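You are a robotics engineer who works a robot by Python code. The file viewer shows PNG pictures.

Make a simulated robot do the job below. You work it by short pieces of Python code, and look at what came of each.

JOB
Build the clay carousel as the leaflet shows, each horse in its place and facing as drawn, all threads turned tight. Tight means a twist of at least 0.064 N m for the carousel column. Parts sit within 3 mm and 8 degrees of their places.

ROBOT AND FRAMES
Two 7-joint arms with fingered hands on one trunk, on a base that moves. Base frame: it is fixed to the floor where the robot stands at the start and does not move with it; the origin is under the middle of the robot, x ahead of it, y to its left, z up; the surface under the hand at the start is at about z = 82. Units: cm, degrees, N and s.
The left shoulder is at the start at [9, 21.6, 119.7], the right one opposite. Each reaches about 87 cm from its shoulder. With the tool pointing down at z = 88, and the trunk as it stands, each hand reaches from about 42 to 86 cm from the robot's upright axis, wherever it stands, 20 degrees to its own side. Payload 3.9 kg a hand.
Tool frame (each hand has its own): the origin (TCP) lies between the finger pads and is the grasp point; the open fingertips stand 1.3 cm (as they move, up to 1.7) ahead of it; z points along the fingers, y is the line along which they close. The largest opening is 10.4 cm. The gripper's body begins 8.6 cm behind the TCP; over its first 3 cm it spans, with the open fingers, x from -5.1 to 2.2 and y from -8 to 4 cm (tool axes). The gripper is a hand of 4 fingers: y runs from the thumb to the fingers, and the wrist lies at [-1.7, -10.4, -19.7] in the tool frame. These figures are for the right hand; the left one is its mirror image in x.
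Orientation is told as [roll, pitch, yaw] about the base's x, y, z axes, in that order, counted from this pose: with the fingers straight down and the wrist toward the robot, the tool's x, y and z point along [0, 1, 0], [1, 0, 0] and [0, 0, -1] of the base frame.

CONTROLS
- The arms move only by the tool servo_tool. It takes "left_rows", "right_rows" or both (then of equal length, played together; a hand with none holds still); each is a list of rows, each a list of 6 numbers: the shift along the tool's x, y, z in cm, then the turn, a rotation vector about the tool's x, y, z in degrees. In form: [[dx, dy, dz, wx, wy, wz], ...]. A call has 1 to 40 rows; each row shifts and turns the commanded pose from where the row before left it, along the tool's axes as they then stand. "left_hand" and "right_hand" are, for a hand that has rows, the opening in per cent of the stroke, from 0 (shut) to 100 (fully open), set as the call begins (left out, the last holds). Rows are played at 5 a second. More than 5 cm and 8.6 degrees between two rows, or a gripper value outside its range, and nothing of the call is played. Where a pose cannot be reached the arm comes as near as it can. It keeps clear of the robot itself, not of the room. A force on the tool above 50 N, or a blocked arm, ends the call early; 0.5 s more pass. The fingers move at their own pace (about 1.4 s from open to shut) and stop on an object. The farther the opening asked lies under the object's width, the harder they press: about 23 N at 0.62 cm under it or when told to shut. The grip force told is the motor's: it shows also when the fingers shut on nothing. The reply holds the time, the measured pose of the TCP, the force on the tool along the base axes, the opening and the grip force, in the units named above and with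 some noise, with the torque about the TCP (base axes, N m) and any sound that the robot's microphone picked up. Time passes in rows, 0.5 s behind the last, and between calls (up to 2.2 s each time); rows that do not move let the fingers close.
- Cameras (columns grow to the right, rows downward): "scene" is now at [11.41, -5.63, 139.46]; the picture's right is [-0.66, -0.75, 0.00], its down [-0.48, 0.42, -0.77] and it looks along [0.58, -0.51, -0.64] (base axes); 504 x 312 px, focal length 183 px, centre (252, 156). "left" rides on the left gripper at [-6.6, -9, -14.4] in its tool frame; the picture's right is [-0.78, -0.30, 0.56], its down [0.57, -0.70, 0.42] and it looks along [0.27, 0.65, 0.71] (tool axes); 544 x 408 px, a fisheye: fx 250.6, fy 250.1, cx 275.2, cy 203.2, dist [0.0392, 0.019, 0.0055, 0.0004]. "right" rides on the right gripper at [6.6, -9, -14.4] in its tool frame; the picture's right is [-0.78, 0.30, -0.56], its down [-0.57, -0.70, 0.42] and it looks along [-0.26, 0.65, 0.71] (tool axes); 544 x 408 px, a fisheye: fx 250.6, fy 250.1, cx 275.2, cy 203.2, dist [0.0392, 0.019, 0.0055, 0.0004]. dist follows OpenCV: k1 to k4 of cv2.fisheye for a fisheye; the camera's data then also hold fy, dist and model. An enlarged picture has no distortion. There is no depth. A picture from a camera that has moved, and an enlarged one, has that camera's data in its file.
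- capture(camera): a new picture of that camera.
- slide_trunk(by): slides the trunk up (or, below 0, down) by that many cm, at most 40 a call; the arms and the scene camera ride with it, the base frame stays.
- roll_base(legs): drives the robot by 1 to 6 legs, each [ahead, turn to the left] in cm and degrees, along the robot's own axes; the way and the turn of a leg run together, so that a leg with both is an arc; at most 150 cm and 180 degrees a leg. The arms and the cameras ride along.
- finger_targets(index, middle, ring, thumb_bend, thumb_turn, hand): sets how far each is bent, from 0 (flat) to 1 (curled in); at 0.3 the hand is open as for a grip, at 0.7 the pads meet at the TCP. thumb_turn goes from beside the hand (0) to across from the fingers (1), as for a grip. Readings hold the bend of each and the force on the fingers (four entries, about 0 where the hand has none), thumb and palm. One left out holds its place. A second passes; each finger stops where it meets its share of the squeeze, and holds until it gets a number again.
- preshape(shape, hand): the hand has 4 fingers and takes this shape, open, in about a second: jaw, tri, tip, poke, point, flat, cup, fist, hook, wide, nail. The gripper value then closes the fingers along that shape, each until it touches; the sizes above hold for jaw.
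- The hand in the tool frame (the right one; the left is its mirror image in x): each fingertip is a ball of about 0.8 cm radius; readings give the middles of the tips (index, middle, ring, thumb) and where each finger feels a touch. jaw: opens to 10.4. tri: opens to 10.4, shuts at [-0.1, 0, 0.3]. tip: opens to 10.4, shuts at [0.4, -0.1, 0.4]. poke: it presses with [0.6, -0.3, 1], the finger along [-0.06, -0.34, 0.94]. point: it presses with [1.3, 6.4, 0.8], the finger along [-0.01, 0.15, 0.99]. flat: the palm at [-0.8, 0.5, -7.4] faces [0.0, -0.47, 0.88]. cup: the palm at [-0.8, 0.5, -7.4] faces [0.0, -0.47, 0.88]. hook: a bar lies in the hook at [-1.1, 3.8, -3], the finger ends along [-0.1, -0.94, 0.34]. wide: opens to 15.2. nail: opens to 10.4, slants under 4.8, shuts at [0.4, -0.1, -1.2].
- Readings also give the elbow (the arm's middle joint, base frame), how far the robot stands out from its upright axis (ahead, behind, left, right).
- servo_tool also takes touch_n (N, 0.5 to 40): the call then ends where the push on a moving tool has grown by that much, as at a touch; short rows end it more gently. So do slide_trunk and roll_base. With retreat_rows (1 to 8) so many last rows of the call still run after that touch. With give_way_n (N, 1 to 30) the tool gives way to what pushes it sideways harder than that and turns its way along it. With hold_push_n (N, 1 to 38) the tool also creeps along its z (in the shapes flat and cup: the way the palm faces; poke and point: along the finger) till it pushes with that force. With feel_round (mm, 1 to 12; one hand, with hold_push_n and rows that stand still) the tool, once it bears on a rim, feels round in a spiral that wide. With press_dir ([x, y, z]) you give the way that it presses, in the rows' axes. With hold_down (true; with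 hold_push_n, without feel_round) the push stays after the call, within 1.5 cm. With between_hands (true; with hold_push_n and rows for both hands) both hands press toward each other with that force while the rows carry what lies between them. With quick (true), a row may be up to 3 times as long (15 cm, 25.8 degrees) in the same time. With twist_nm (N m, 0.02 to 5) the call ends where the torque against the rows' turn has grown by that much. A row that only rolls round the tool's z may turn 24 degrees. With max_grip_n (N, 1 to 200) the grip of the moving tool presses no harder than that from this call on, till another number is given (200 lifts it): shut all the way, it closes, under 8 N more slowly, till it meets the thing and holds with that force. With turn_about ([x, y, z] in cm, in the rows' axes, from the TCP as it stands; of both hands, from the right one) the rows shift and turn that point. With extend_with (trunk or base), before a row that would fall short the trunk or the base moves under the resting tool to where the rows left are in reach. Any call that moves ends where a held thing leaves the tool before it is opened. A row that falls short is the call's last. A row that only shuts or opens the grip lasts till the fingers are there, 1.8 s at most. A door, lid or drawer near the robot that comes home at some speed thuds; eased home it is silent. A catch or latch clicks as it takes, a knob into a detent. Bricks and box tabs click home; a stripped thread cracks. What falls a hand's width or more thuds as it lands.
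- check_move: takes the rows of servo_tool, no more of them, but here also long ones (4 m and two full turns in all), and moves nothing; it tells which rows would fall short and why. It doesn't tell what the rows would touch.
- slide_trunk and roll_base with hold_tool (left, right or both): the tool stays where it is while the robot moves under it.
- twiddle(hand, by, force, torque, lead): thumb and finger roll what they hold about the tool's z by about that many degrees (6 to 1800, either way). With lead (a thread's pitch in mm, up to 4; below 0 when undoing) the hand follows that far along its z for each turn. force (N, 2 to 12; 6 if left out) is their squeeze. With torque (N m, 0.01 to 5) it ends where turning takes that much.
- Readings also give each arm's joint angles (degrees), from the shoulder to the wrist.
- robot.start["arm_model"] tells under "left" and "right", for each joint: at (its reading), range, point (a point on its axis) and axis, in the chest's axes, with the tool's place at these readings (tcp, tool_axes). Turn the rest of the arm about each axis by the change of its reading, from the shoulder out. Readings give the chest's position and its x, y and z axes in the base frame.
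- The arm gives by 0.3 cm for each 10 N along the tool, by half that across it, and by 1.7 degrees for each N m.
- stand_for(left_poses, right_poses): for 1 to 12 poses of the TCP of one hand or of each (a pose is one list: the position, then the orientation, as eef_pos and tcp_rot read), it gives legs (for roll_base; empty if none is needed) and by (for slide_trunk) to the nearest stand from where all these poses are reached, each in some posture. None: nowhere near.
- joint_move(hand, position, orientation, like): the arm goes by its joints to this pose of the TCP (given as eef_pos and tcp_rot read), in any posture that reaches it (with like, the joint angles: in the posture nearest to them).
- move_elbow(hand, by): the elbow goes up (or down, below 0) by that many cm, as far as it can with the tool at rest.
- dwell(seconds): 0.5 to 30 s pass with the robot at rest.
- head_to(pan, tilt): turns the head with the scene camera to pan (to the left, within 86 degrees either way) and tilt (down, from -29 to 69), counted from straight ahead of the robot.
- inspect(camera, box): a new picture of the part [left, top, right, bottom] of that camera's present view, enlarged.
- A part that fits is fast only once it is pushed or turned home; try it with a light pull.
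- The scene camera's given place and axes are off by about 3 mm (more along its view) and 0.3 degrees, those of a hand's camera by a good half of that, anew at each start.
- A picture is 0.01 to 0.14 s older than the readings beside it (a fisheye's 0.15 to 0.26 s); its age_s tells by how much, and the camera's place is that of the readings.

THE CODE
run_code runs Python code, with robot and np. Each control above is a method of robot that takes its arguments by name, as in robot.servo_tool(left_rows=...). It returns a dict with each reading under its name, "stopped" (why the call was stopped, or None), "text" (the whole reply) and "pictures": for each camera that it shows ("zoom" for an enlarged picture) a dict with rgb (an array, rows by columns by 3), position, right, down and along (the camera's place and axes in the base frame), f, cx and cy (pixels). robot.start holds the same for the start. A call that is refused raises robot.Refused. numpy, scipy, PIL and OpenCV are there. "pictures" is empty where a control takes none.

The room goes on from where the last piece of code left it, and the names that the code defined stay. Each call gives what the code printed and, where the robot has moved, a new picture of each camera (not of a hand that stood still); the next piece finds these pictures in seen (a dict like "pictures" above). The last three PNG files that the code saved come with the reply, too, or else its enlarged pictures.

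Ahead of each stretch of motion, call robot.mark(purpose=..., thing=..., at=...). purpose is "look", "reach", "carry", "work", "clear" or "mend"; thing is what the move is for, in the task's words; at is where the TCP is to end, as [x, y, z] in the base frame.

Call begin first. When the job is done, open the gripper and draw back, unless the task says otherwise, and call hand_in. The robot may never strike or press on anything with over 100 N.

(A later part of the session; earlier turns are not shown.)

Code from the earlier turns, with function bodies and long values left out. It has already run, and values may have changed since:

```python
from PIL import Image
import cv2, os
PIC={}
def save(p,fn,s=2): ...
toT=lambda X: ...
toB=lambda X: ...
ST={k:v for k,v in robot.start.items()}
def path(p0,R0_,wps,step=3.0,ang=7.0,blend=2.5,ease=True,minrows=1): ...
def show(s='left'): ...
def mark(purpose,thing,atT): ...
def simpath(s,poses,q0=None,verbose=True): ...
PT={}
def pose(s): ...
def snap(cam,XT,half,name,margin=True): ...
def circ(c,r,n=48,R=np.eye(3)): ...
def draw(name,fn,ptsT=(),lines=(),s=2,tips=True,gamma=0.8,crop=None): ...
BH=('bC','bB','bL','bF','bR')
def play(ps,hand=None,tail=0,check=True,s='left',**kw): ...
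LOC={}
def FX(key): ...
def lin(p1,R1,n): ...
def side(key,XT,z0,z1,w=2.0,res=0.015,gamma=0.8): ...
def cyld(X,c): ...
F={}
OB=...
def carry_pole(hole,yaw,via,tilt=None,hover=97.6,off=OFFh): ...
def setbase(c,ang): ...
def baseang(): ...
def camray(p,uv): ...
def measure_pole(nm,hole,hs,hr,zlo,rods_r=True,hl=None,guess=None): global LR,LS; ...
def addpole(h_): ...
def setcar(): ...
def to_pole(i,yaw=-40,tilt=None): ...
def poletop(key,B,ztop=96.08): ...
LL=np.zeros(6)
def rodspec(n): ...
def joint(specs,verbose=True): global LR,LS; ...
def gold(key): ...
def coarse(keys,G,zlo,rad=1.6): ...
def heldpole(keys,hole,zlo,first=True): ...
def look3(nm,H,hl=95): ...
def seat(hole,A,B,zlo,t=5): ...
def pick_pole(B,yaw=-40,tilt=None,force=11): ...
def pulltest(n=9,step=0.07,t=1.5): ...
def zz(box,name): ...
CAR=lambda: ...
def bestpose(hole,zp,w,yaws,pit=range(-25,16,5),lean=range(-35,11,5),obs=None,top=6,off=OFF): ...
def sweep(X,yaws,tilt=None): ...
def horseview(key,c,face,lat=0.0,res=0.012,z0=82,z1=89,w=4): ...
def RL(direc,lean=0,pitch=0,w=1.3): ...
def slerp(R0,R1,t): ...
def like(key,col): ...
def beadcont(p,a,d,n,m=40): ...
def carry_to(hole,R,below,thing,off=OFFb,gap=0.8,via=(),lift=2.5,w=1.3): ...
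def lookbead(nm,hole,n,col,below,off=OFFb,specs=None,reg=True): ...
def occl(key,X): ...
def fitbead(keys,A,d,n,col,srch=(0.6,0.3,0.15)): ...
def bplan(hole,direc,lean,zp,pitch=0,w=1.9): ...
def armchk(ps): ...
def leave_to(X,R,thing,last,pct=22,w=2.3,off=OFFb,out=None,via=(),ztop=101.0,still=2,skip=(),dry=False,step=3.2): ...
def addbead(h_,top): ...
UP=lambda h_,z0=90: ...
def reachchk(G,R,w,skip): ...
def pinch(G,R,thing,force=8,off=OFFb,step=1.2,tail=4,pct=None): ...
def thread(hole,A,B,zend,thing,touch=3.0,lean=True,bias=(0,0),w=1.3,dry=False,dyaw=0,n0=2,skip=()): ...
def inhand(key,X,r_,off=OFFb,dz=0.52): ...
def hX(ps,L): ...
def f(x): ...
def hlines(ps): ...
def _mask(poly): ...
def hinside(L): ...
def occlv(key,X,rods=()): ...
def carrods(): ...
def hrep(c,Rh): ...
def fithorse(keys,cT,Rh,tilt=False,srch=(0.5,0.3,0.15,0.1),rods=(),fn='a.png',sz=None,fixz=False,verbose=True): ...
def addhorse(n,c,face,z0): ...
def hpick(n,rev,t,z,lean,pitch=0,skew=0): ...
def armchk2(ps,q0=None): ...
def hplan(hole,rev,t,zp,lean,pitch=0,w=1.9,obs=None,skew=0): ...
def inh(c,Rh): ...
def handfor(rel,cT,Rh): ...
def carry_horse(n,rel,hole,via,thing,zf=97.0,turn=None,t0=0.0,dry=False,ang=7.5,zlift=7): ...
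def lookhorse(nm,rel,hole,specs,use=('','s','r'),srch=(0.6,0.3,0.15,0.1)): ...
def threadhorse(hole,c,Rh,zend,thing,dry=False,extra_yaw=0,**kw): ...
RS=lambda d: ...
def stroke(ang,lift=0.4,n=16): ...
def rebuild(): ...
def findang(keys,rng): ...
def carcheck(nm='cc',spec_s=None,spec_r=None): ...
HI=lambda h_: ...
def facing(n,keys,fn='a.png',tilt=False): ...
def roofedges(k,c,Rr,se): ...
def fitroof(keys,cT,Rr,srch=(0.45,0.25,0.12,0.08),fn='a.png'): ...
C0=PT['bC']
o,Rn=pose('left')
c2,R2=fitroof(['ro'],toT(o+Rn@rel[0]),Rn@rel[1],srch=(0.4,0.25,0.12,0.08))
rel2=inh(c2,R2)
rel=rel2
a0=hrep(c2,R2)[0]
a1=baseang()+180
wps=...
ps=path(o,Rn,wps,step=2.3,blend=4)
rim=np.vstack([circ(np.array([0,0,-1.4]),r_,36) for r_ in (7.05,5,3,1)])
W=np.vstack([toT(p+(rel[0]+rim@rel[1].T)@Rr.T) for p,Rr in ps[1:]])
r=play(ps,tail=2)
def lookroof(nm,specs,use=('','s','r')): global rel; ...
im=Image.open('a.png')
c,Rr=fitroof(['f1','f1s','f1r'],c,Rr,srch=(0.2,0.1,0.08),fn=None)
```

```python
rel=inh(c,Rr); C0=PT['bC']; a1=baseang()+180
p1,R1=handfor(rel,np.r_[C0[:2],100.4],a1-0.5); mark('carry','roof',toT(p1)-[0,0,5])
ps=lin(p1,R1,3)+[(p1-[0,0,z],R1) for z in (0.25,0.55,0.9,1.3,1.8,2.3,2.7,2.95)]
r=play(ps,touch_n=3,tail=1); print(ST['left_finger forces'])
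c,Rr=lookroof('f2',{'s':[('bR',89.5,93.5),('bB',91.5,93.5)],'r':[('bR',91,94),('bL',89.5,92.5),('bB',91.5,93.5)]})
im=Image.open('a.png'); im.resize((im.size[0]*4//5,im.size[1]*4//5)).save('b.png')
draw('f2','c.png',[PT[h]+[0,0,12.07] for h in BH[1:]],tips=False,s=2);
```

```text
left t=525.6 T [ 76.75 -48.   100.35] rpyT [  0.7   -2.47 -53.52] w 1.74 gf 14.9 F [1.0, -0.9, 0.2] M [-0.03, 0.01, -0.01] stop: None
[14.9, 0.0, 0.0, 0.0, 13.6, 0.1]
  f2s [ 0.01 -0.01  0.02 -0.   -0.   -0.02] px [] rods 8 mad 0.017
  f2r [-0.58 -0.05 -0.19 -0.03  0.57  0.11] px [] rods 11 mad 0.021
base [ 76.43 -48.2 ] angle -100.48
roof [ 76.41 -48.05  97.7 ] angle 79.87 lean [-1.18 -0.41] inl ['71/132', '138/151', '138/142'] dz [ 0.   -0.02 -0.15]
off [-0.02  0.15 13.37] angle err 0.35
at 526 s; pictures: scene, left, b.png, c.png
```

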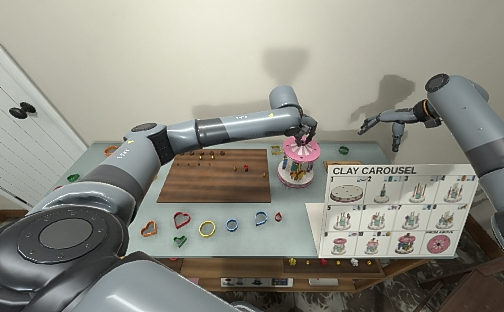

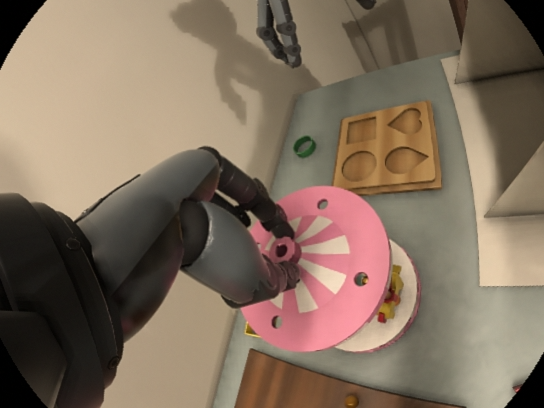

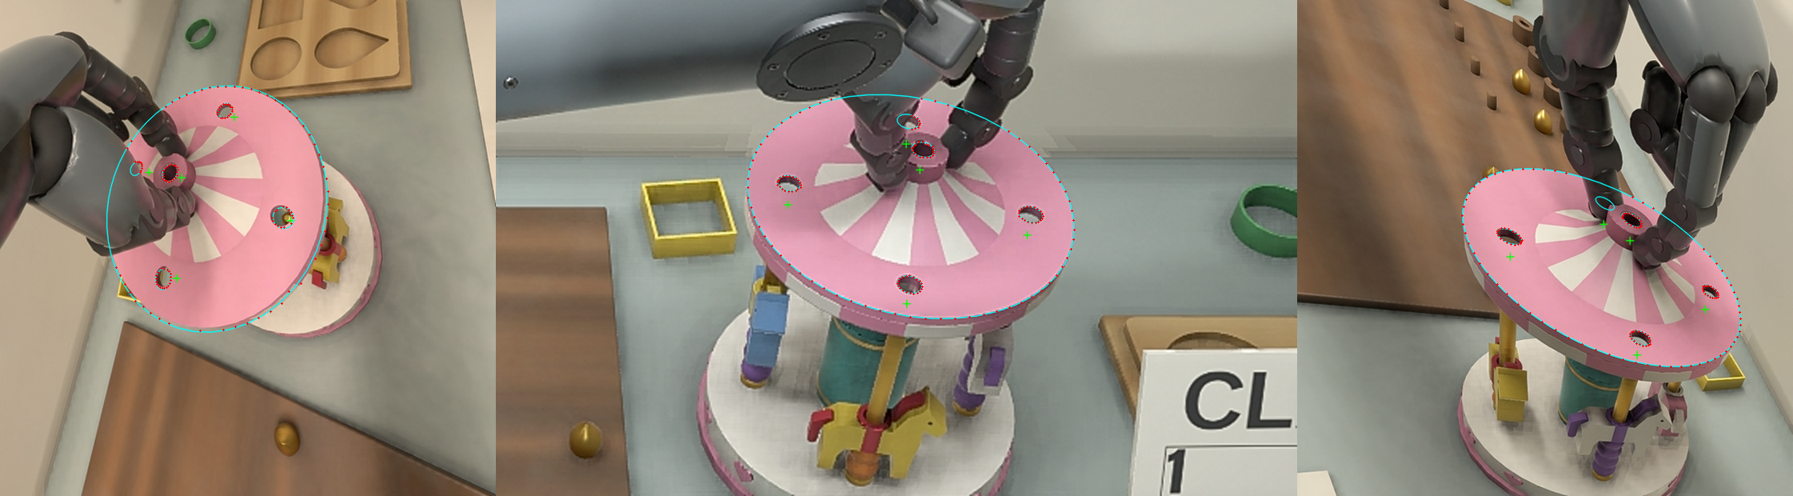

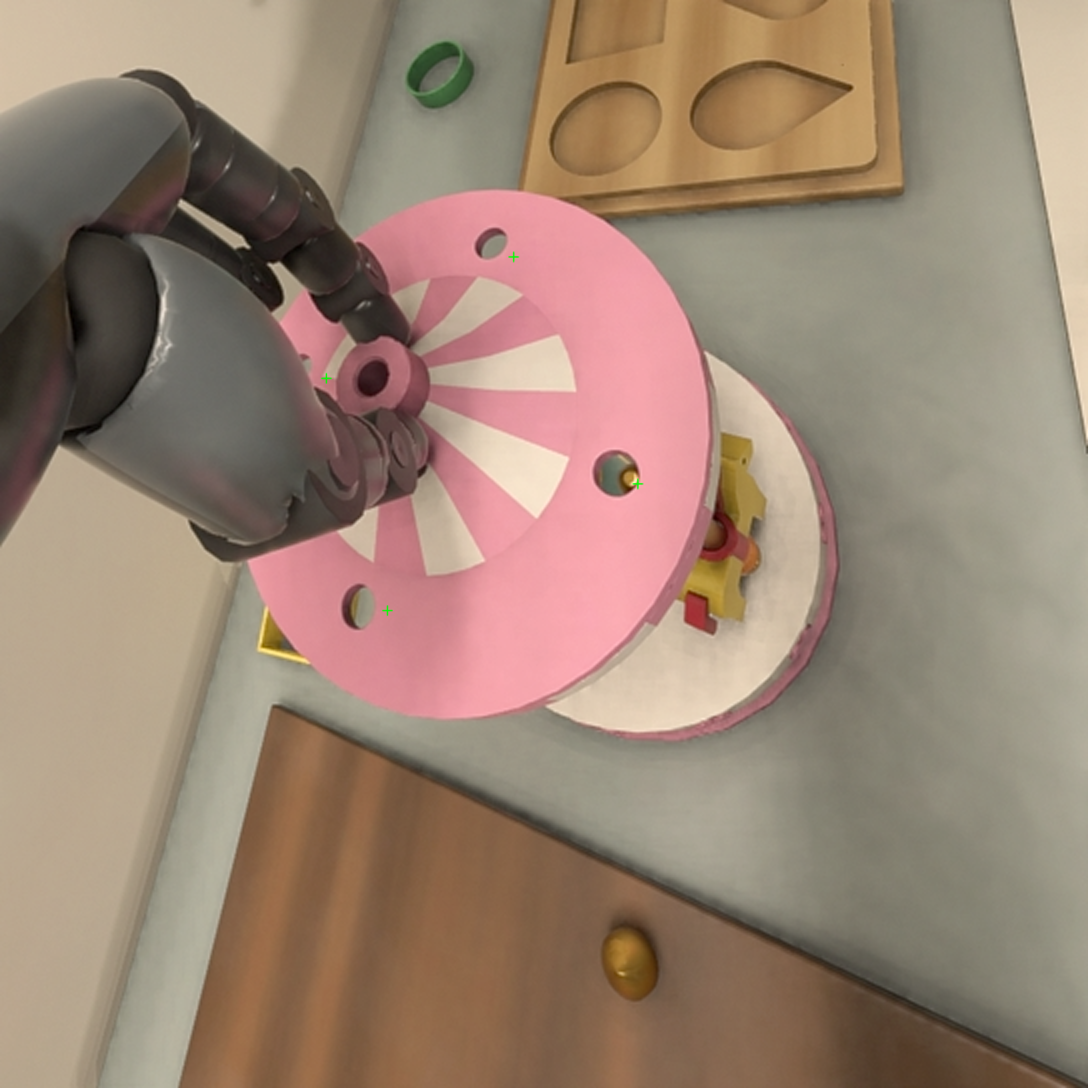

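```python
setbase(np.array([76.49,-48.11,0]),-99.74); rebuild(); rel=inh(c,Rr)
o,Rn=pose('left'); z0=o[2]; o1=o+toB([0.04,-0.03,0])
r=play([(o1-[0,0,z],Rn) for z in np.r_[0.3,0.6,np.arange(0.8,3.0,0.2)]],touch_n=4); print('sank',z0-pose('left')[0][2],ST['left_finger forces'])
C0=PT['bC']; snap('scene',C0+[0,0,10],40,'f3s'); snap('right',C0+[0,0,10],70,'f3r'); snap('left',C0+[0,0,11],135,'f3'); LOC['f3s']=LOC['f1s']; LOC['f3r']=LOC['f1r']
o,Rn=pose('left'); c,Rr=fitroof(['f3','f3s','f3r'],toT(o+Rn@rel[0]),Rn@rel[1],fn=None)
draw('f3','a.png',tips=False,s=1.8); draw('f3s','b.png',tips=False,s=2.4); draw('f3r','c.png',tips=False,s=1.8);
```

```text
left t=528.6 T [ 76.72 -47.98  98.27] rpyT [  0.65  -2.57 -53.69] w 1.79 gf 14.9 F [-0.3, -0.9, -0.2] M [-0.01, -0.01, -0.04] stop: stopped in row 12 (left hand): the force on the tool changed by as much as was asked; the commanded pose now lies on the row's line, as far along as the tool got
["stopped in row 12 (left hand): the force on the tool changed by as much as was asked; the commanded pose now lies on the row's line, as far along as the tool got"]
sank 2.0785337700377085 [14.2, 0.1, 0.0, 0.0, 13.9, 0.1]
roof [ 76.45 -48.12  95.52] angle 80.23 lean [ 0.03 -0.26] inl ['81/136', '125/135', '108/130'] dz [-0.    0.05 -0.22]
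at 529 s; pictures: scene, left, a.png, b.png, c.png
```

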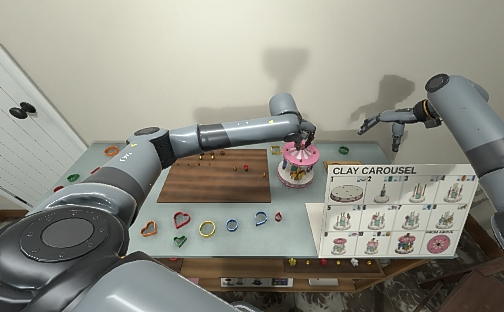

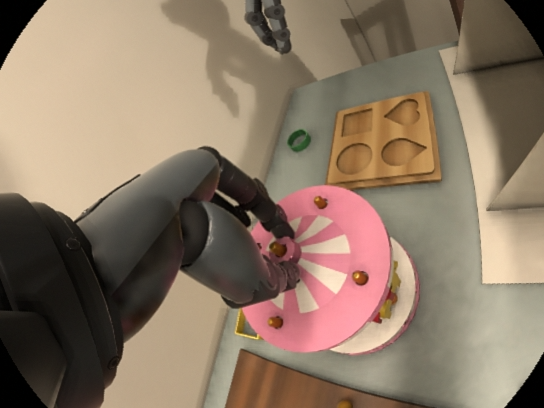

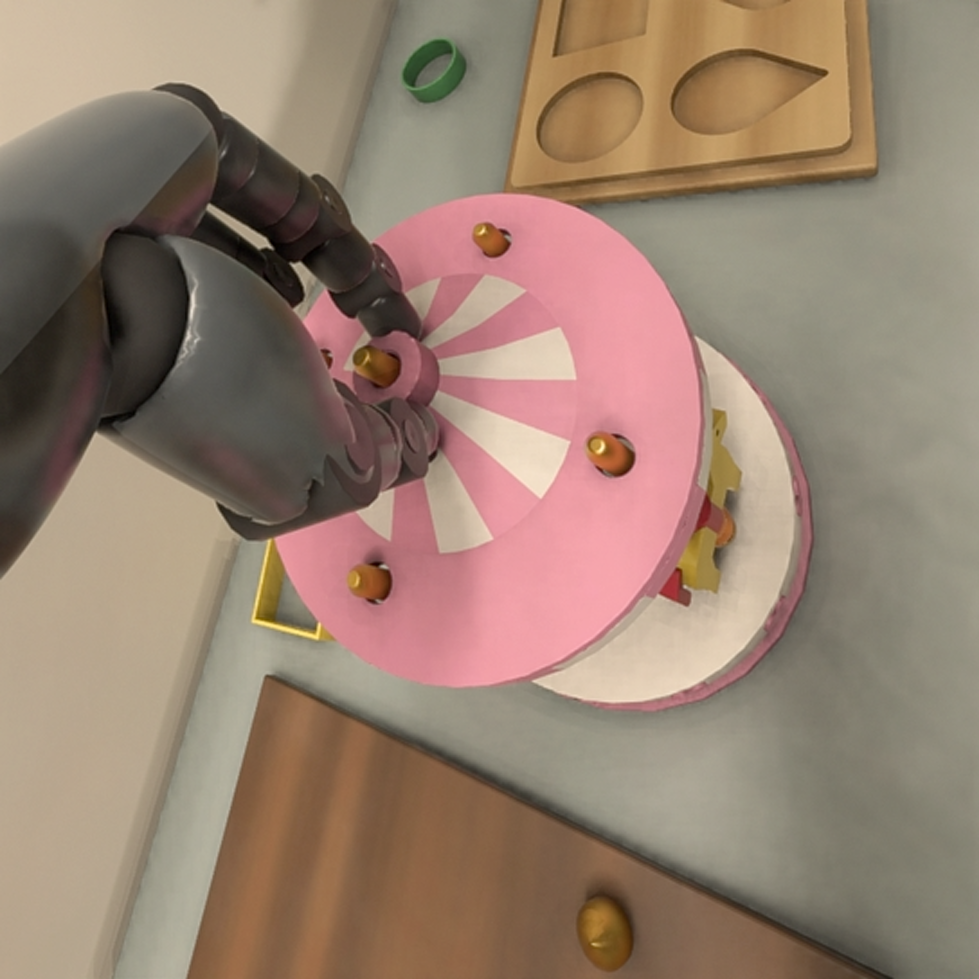

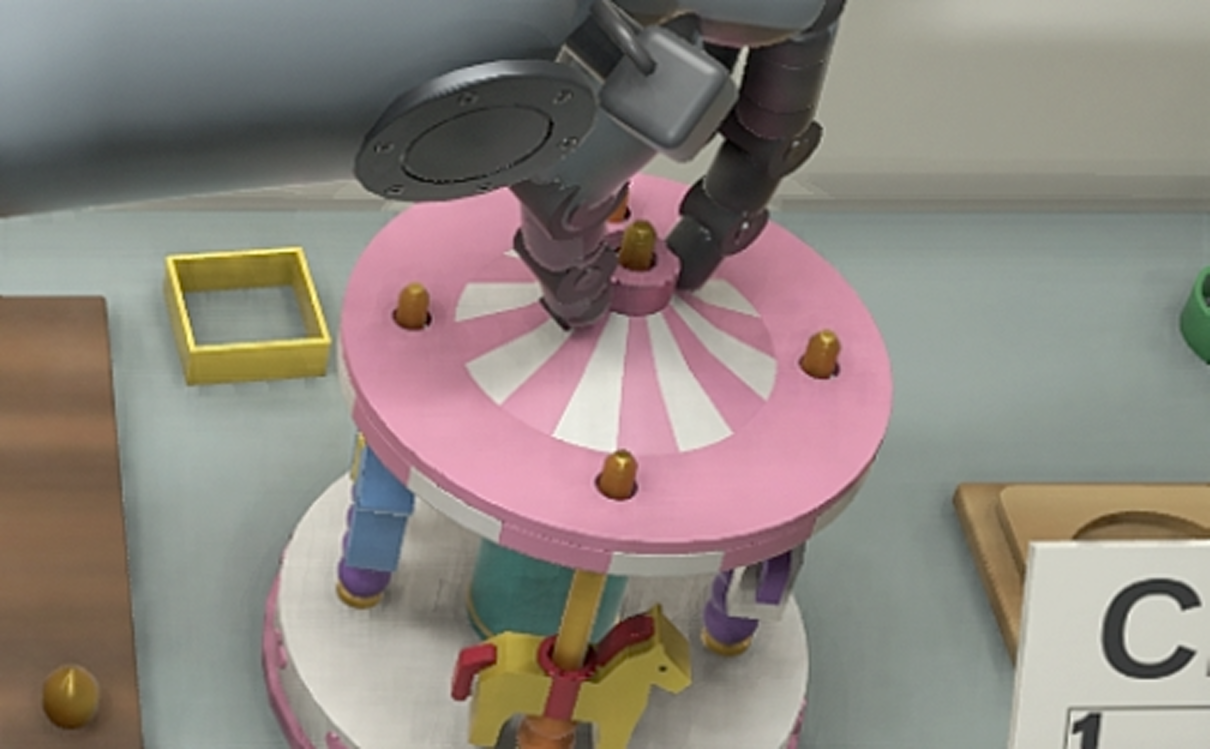

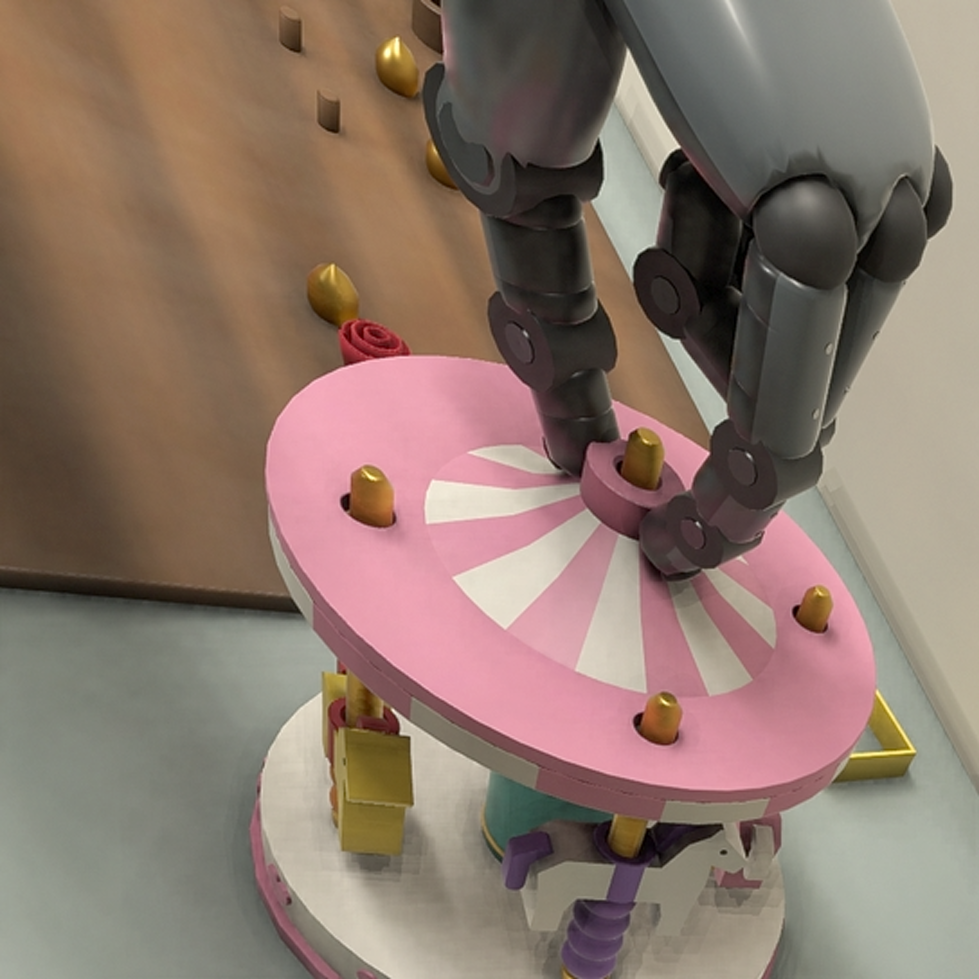

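```python
show()
```

```text
left t=528.6 T [ 76.72 -47.98  98.27] rpyT [  0.65  -2.57 -53.69] w 1.79 gf 14.9 F [-0.3, -0.9, -0.2] M [-0.01, -0.01, -0.04] stop: stopped in row 12 (left hand): the force on the tool changed by as much as was asked; the commanded pose now lies on the row's line, as far along as the tool got
at 529 s; pictures: none, as the robot has not moved
```

```python
c=robot.capture(camera='scene')['pictures']['scene']; save(c,'a.png',2)
snap('scene',[76.49,-48.11,92],46,'g0s'); snap('right',[76.49,-48.11,93],70,'g0r')
save(FX('g0s'),'b.png',1); save(FX('g0r'),'c.png',1)
print(FX('g0s')['rgb'].shape,FX('g0r')['rgb'].shape)
print([k for k in PIC.keys()][:60])
```

```text
(312, 504, 3) (544, 544, 3)
['r0a', 'l0a', 'r0b', 'r0c', 'r0d', 's0', 's1', 's2', 'lf0', 'lf1', 'lf2', 's3', 'lfA', 'lfB', 'lfC', 'pan2', 'pan3', 'pan4', 'pan6', 'pan7', 'pan8', 'pan9', 'pan10', 'pan11', 'pan12', 'icon2', 'pan1', 'base1', 'base2', 'base_l2', 'parts_l2', 'parts_s2', 'base_s2', 'parts_l2b', 'base_r3', 'parts_r3', 'rhand_s3', 'drum_l2', 'base_r4', 'parts_r4', 'c1', 'c1s', 'c1w', 'c1b', 'c1r', 'c1h', 'c1d', 'c1p', 't_rr', 't_rs', 't_rl', 'c2', 'c2s', 'c2r', 'c3', 'c3s', 'c3r', 'c4', 'c4s', 'c4r']
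at 529 s; pictures: a.png, b.png, c.png
```

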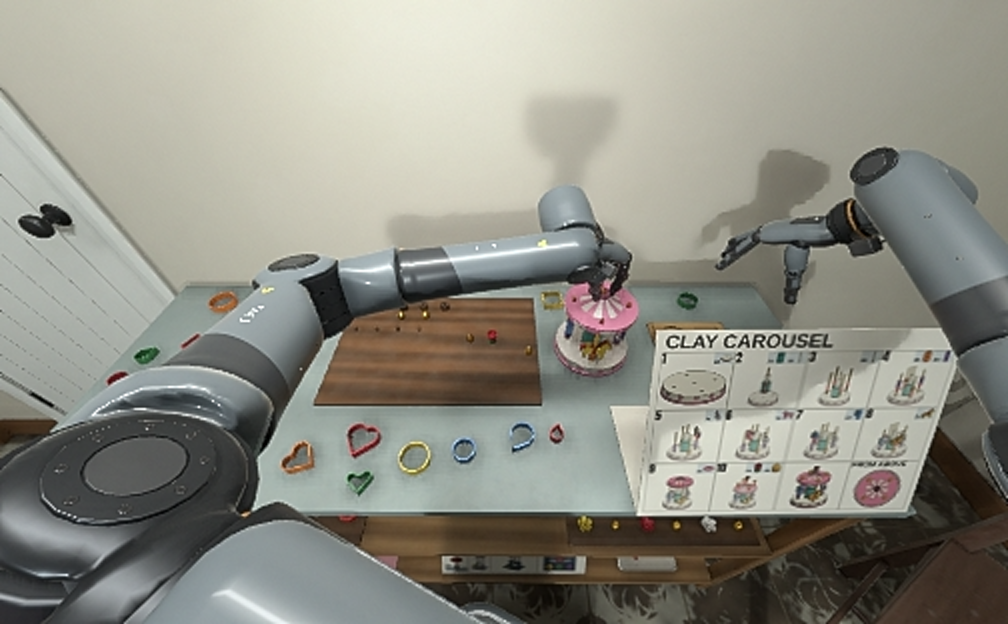

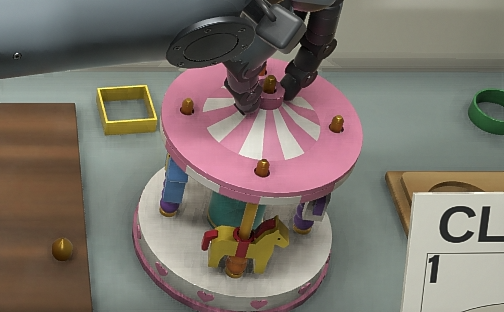

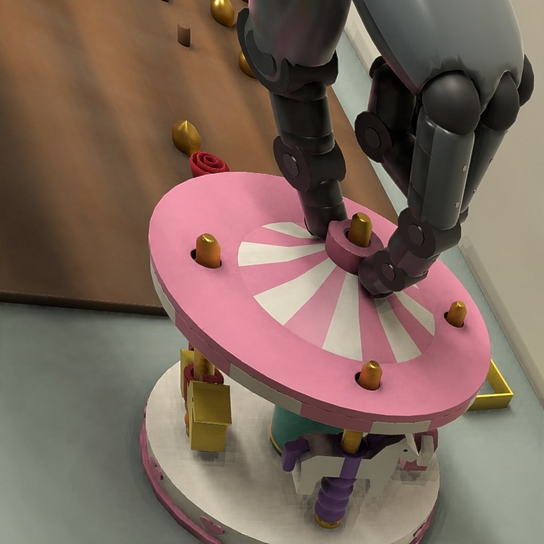

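```python
def zz(cam,box):
    return robot.inspect(camera=cam,box=box)['pictures']['zoom']
a=zz('scene',[322,222,392,262]); b=zz('scene',[385,222,460,262])
save(a,'a.png',2); save(b,'b.png',2)
im=np.vstack([cv2.resize(np.array(PIC[k]['rgb']),(504,int(504*PIC[k]['rgb'].shape[0]/PIC[k]['rgb'].shape[1]))) for k in ['pan10','pan11','pan12']])
save(im,'c.png',1)
```

```text
at 529 s; pictures: a.png, b.png, c.png
```

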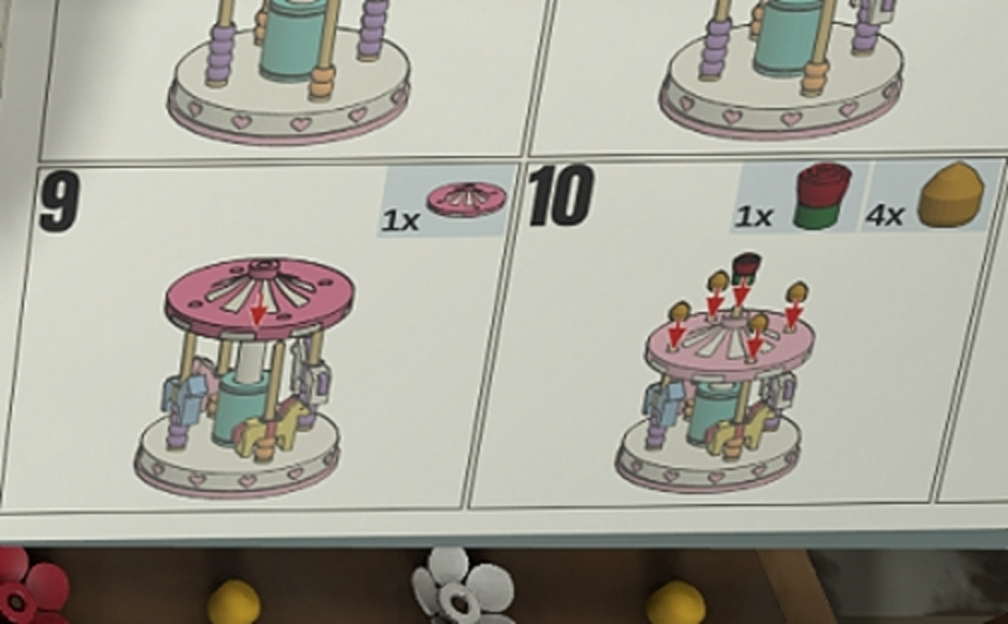

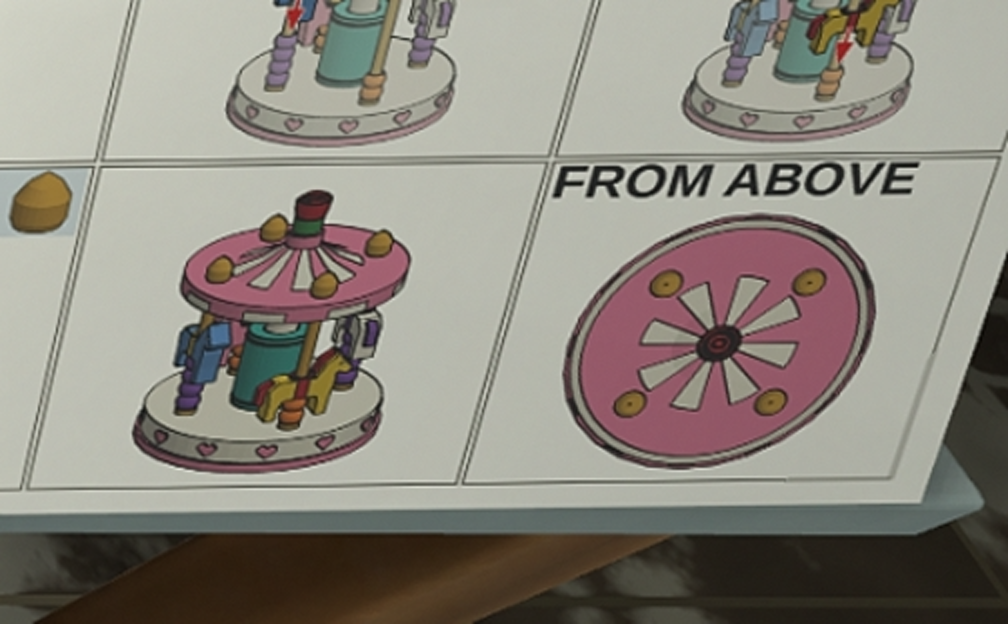

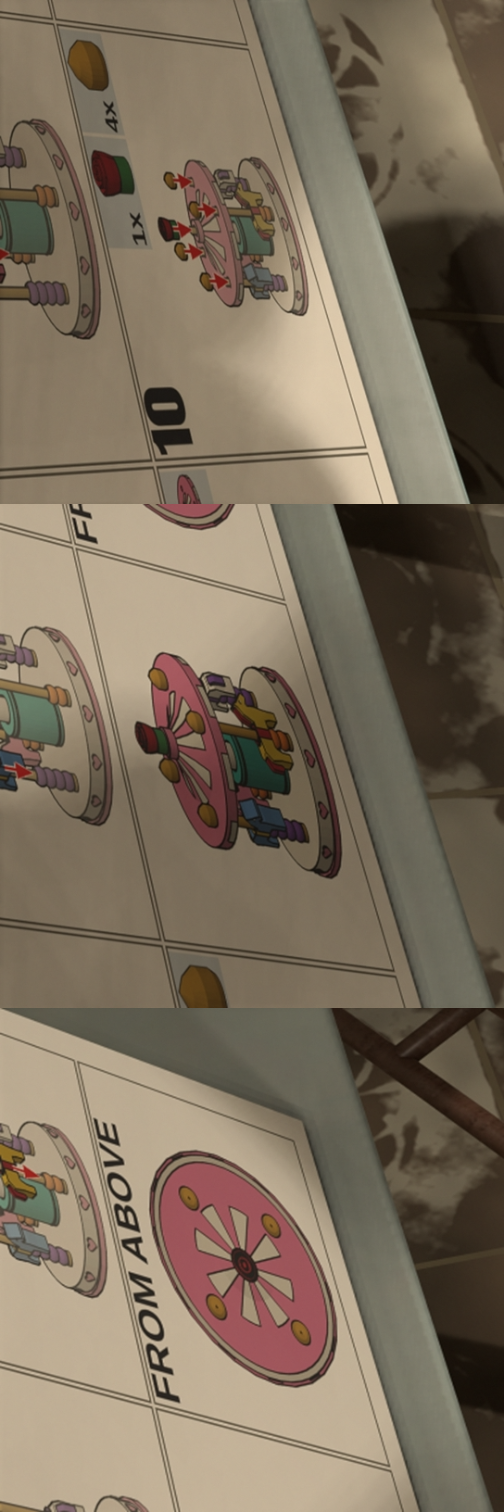

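```python
for n in ['rose','f3','f4','f1','f2']:
    snap('scene',F[n]-[0,0,1],18,'m_'+n+'s')
snap('right',F['f4']-[0,0,1],30,'m_f4r'); snap('right',F['rose']-[0,0,1],30,'m_roser')
ims=[side('m_'+n+'s',F[n],81.5,86.5,w=1.8,res=0.015) for n in ['rose','f3','f4','f1','f2']]
Image.fromarray(np.hstack(ims)).save('a.png')
ims=[cv2.resize(np.array(FX(k)['rgb']),(500,500)) for k in ['m_f4r','m_roser']]
Image.fromarray(np.hstack(ims)).save('b.png')
ims=[np.array(FX(k)['rgb']) for k in ['m_roses','m_f4s']]
Image.fromarray(np.hstack(ims)).save('c.png')
```

```text
at 529 s; pictures: a.png, b.png, c.png
```

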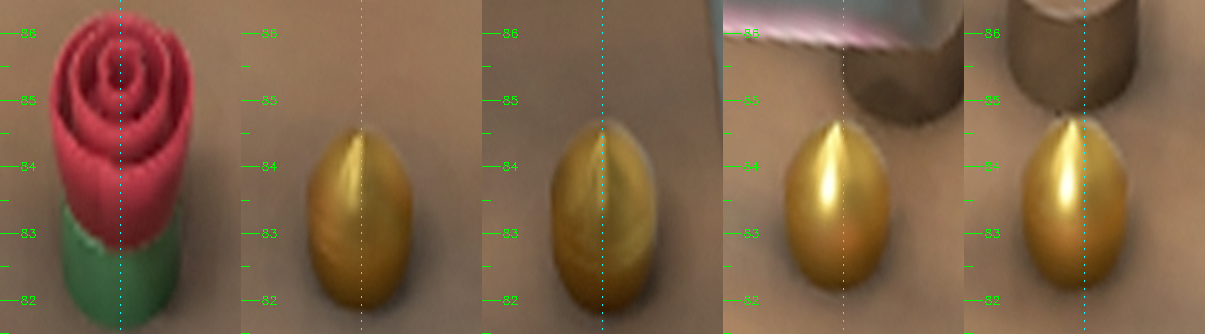

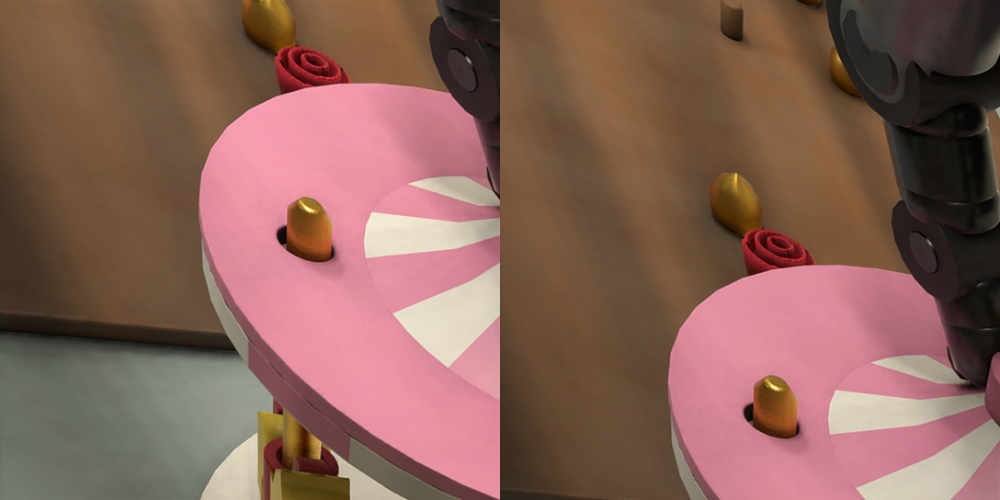

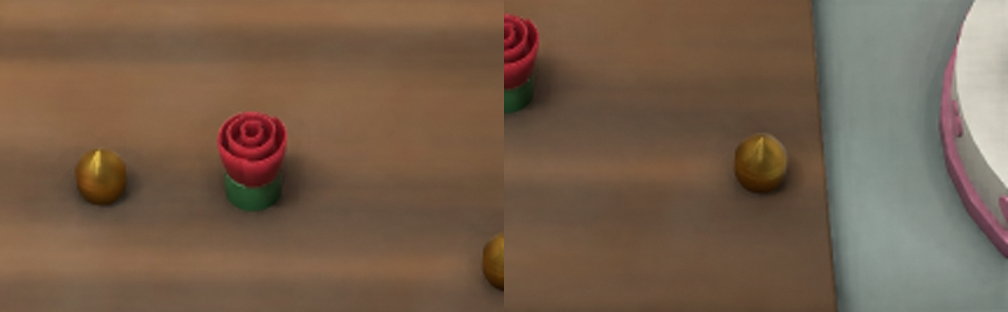

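```python
print(ST['left_fingertips'],ST['left_touch'],ST['left_finger forces'])
o,Rn=pose('left')
for t in np.array(ST['left_fingertips']): print(toT(o+Rn@t))
snap('right',[76.49,-48.11,98.3],28,'g1r'); LOC['g1r']=LOC['f1r']
snap('left',[76.49,-48.11,98.0],55,'g1')
draw('g1r','a.png',s=2); draw('g1','b.png',s=2)
print([k for k in PIC.keys()][60:])
```

```text
[[-0.78, 1.45, 0.46], [1.09, -0.29, -5.75], [3.01, -0.38, -6.37], [0.08, -1.46, 0.24]] [[-0.6, 1.02, 0.43], None, None, [-0.21, -1.07, 0.18]] [14.2, 0.1, 0.0, 0.0, 13.9, 0.1]
[ 76.96 -49.63  97.87]
[ 77.22 -46.93 104.02]
[ 78.69 -45.71 104.65]
[ 75.93 -46.77  97.97]
['c5', 'c5s', 'c5r', 'g0', 'g0t', 'g1', 'g1t', 'leaf5', 'c6', 'c6s', 'c6r', 'c7', 'c7s', 'c7r', 'c8', 'c8s', 'c8r', 'c9r', 'c9s', 'c9', 'c10r', 'c10s', 'c11r', 'c11s', 'c12r', 'c12s', 'c13r', 'c13s', 'c14r', 'c14s', 'c15s', 'c16s', 'c17s', 'd0', 'hand_s', 'hand_r', 'd1', 'd1s', 'd1r', 'd2', 'd3', 'd3s', 'd3r', 'd4', 'd4s', 'd4r', 'd5s', 'd6', 'd6s', 'd6r', 'b7s', 'b7r', 'd7', 'd7s', 'd7r', 'd8', 'd8s', 'd8r', 'd9', 'd9s', 'd9r', 'p1', 'p1s', 'p2', 'p2s', 'p2r', 'p3', 'p4', 'p4s', 'p4r', 'p5s', 'p5r', 'p6r', 'p6s', 'p7r', 'p7s', 'q1', 'q1s', 'q2s', 'q2r', 'q2', 'q3s', 'q3r', 'q3', 'zr', 'zs', 'zl', 'q4s', 'q4r', 'q4', 'q5s', 'q5r', 'q5', 'yh_l', 'pu_l', 'q6s', 'q6r', 'q6', 'k1', 'k1s', 'k1r', 'q6z', 'q6sz', 'q7s', 'q7r', 'q7', 'q8s', 'q8r', 'q8', 'L1', 'L2', 'L3', 'bh_r', 'ph_s', 'ph_r', 's1s', 's1c', 's1r', 's2s', 's2r', 't1s', 't1r', 't1', 't1z', 't1zs', 't1zr', 'u1', 'u1s', 'u1r', 't2s', 't2r', 't2', 't2z', 't2zs', 't2zr', 't3s', 't3r', 't3', 't3z', 't3zs', 't3zr', 's1w', 's1ws', 'hw', 'hws', 's3s', 's3r', 't4s', 't4r', 't4', 't4z', 't4zs', 't4zr', 'yh_s', 'w1', 'w2', 'w2r', 'h1s', 'h1r', 'h1', 'h1z', 'h1zs', 'h1zr', 'h2', 'h2s', 'h2r', 'h3', 'h3s',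 'h3r', 'v1s', 'v1r', 'v1', 'v2s', 'v2r', 'v2', 'v3s', 'v3r', 'v3', 'v4s', 'v4r', 'v4', 'ccs', 'ccr', 'lf', 'ro', 'ros', 'ror', 'ror2', 'rok', 'f1s', 'f1r', 'f1', 'f2s', 'f2r', 'f2', 'f3s', 'f3r', 'f3', 'g0s', 'g0r', 'm_roses', 'm_f3s', 'm_f4s', 'm_f1s', 'm_f2s', 'm_f4r', 'm_roser', 'g1r']
at 529 s; pictures: a.png, b.png
```

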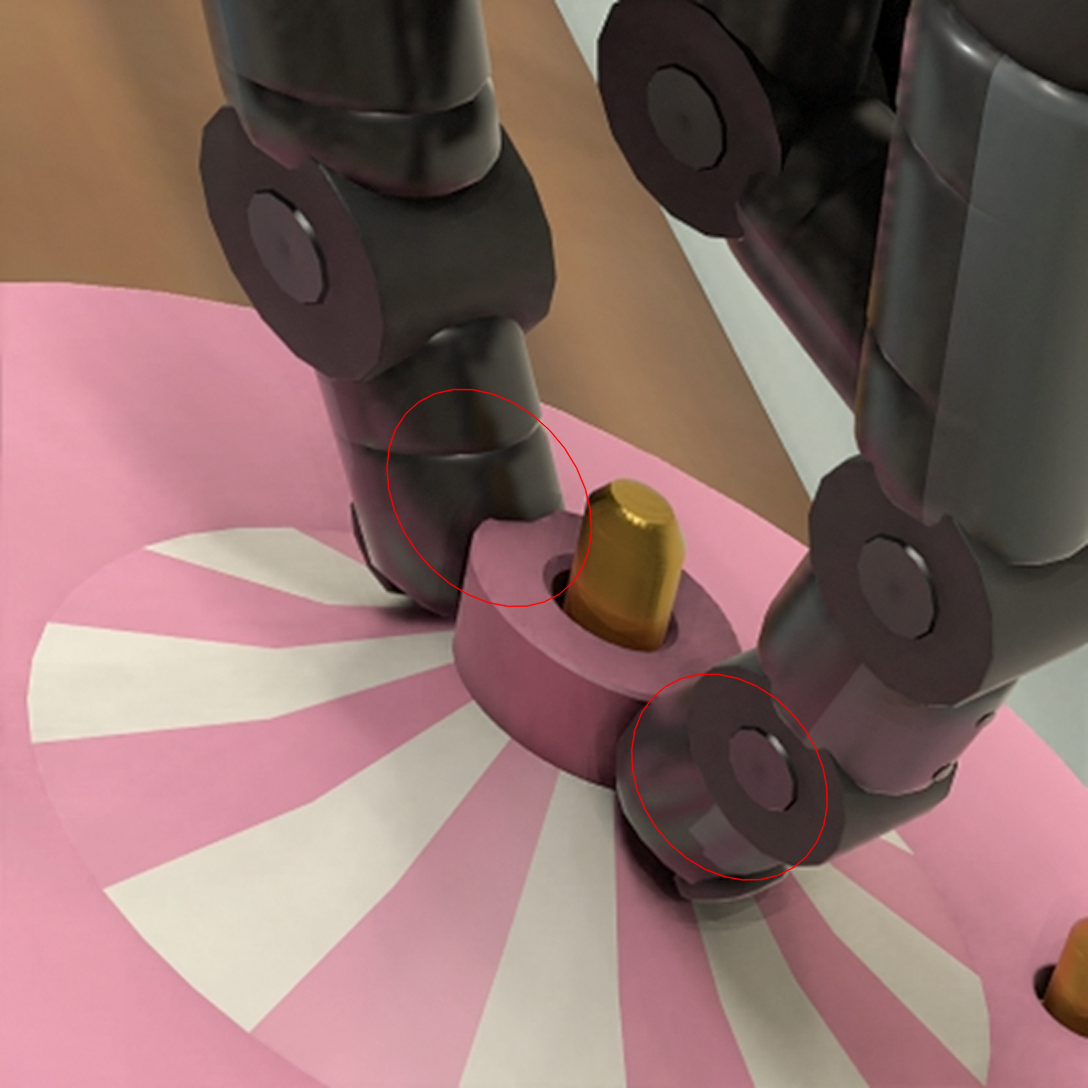

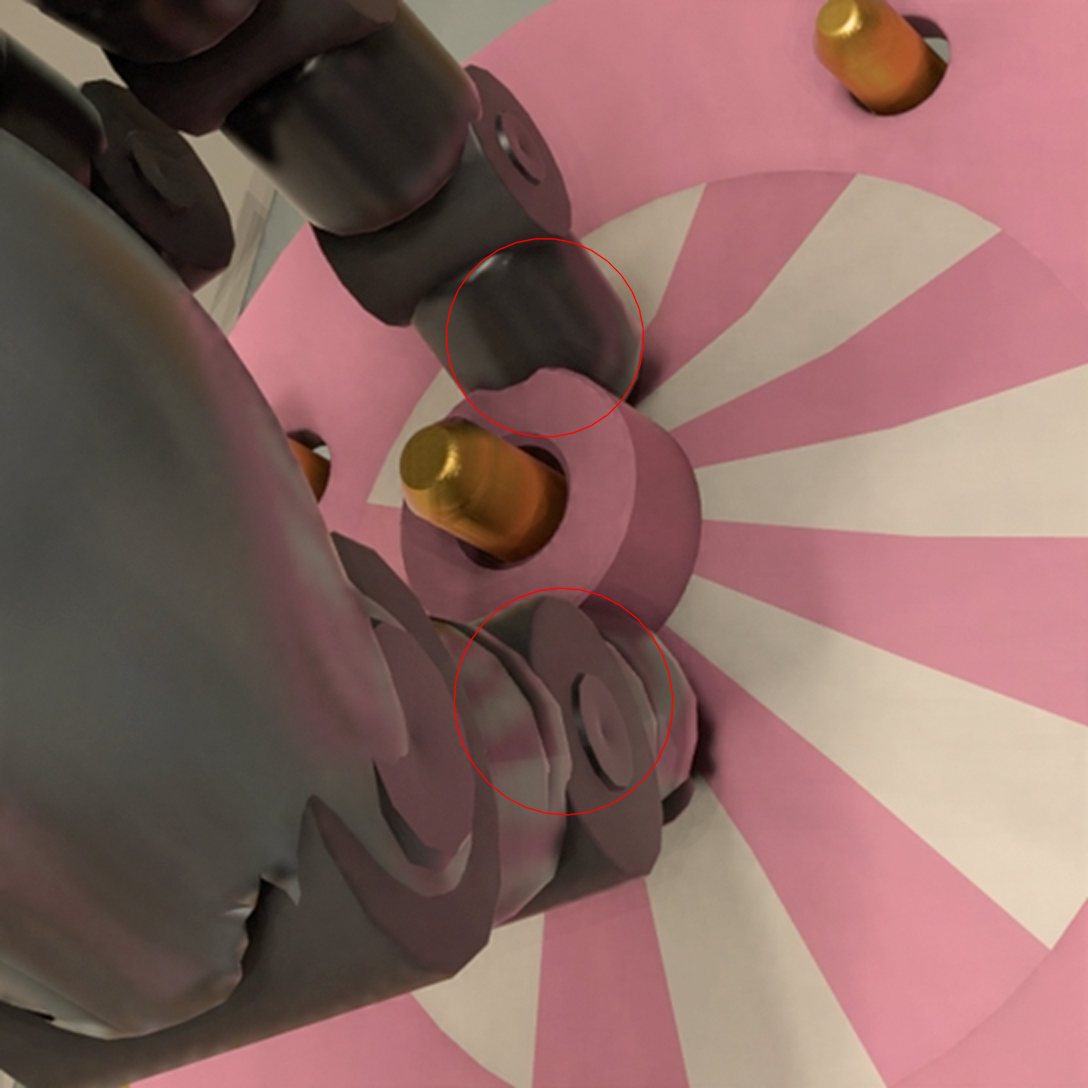

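```python
snap('right',F['f3']-[0,0,1],12,'m_f3r'); LOC['m_f3r']=LOC['f1r']
snap('scene',F['f1']-[0,0,1],8,'m_f1z')
ic=zz('scene',[379,231,393,240])
ims=[cv2.resize(np.array(FX('m_f3r')['rgb']),(500,500)),cv2.resize(np.array(FX('m_f1z')['rgb'])[:,96:408],(500,500)),cv2.resize(np.array(ic['rgb'])[:,96:408],(500,500))]
Image.fromarray(np.hstack(ims)).save('b.png')
for k in ['m_f3r','m_f1z']:
    p=FX(k); d=toT(p['position'])-(F['f3'] if 'f3' in k else F['f1']); print(k,toT(p['position']),np.degrees(np.arctan2(d[2],np.hypot(d[0],d[1]))),p['f'])
LOC['g0s']=LOC['f1s']; LOC['g0r']=LOC['f1r']
c,Rr=fitroof(['g0s','g0r'],np.array([76.45,-48.12,95.5]),80.2); print(c,hrep(c,Rr))
```

```text
m_f3r [ 63.14 -73.56 117.42] 31.554271053947947 2029.4
m_f1z [ 25.33 -29.16 144.79] 43.286920198512114 2925.2
roof [ 76.41 -48.13  95.57] angle 80.19 lean [-0.07 -0.2 ] inl ['127/137', '119/131'] dz [ 0.03 -0.26]
[ 76.41 -48.13  95.57] (np.float64(80.19473087671595), array([-0.07, -0.2 ]))
at 529 s; pictures: b.png, a.png
```

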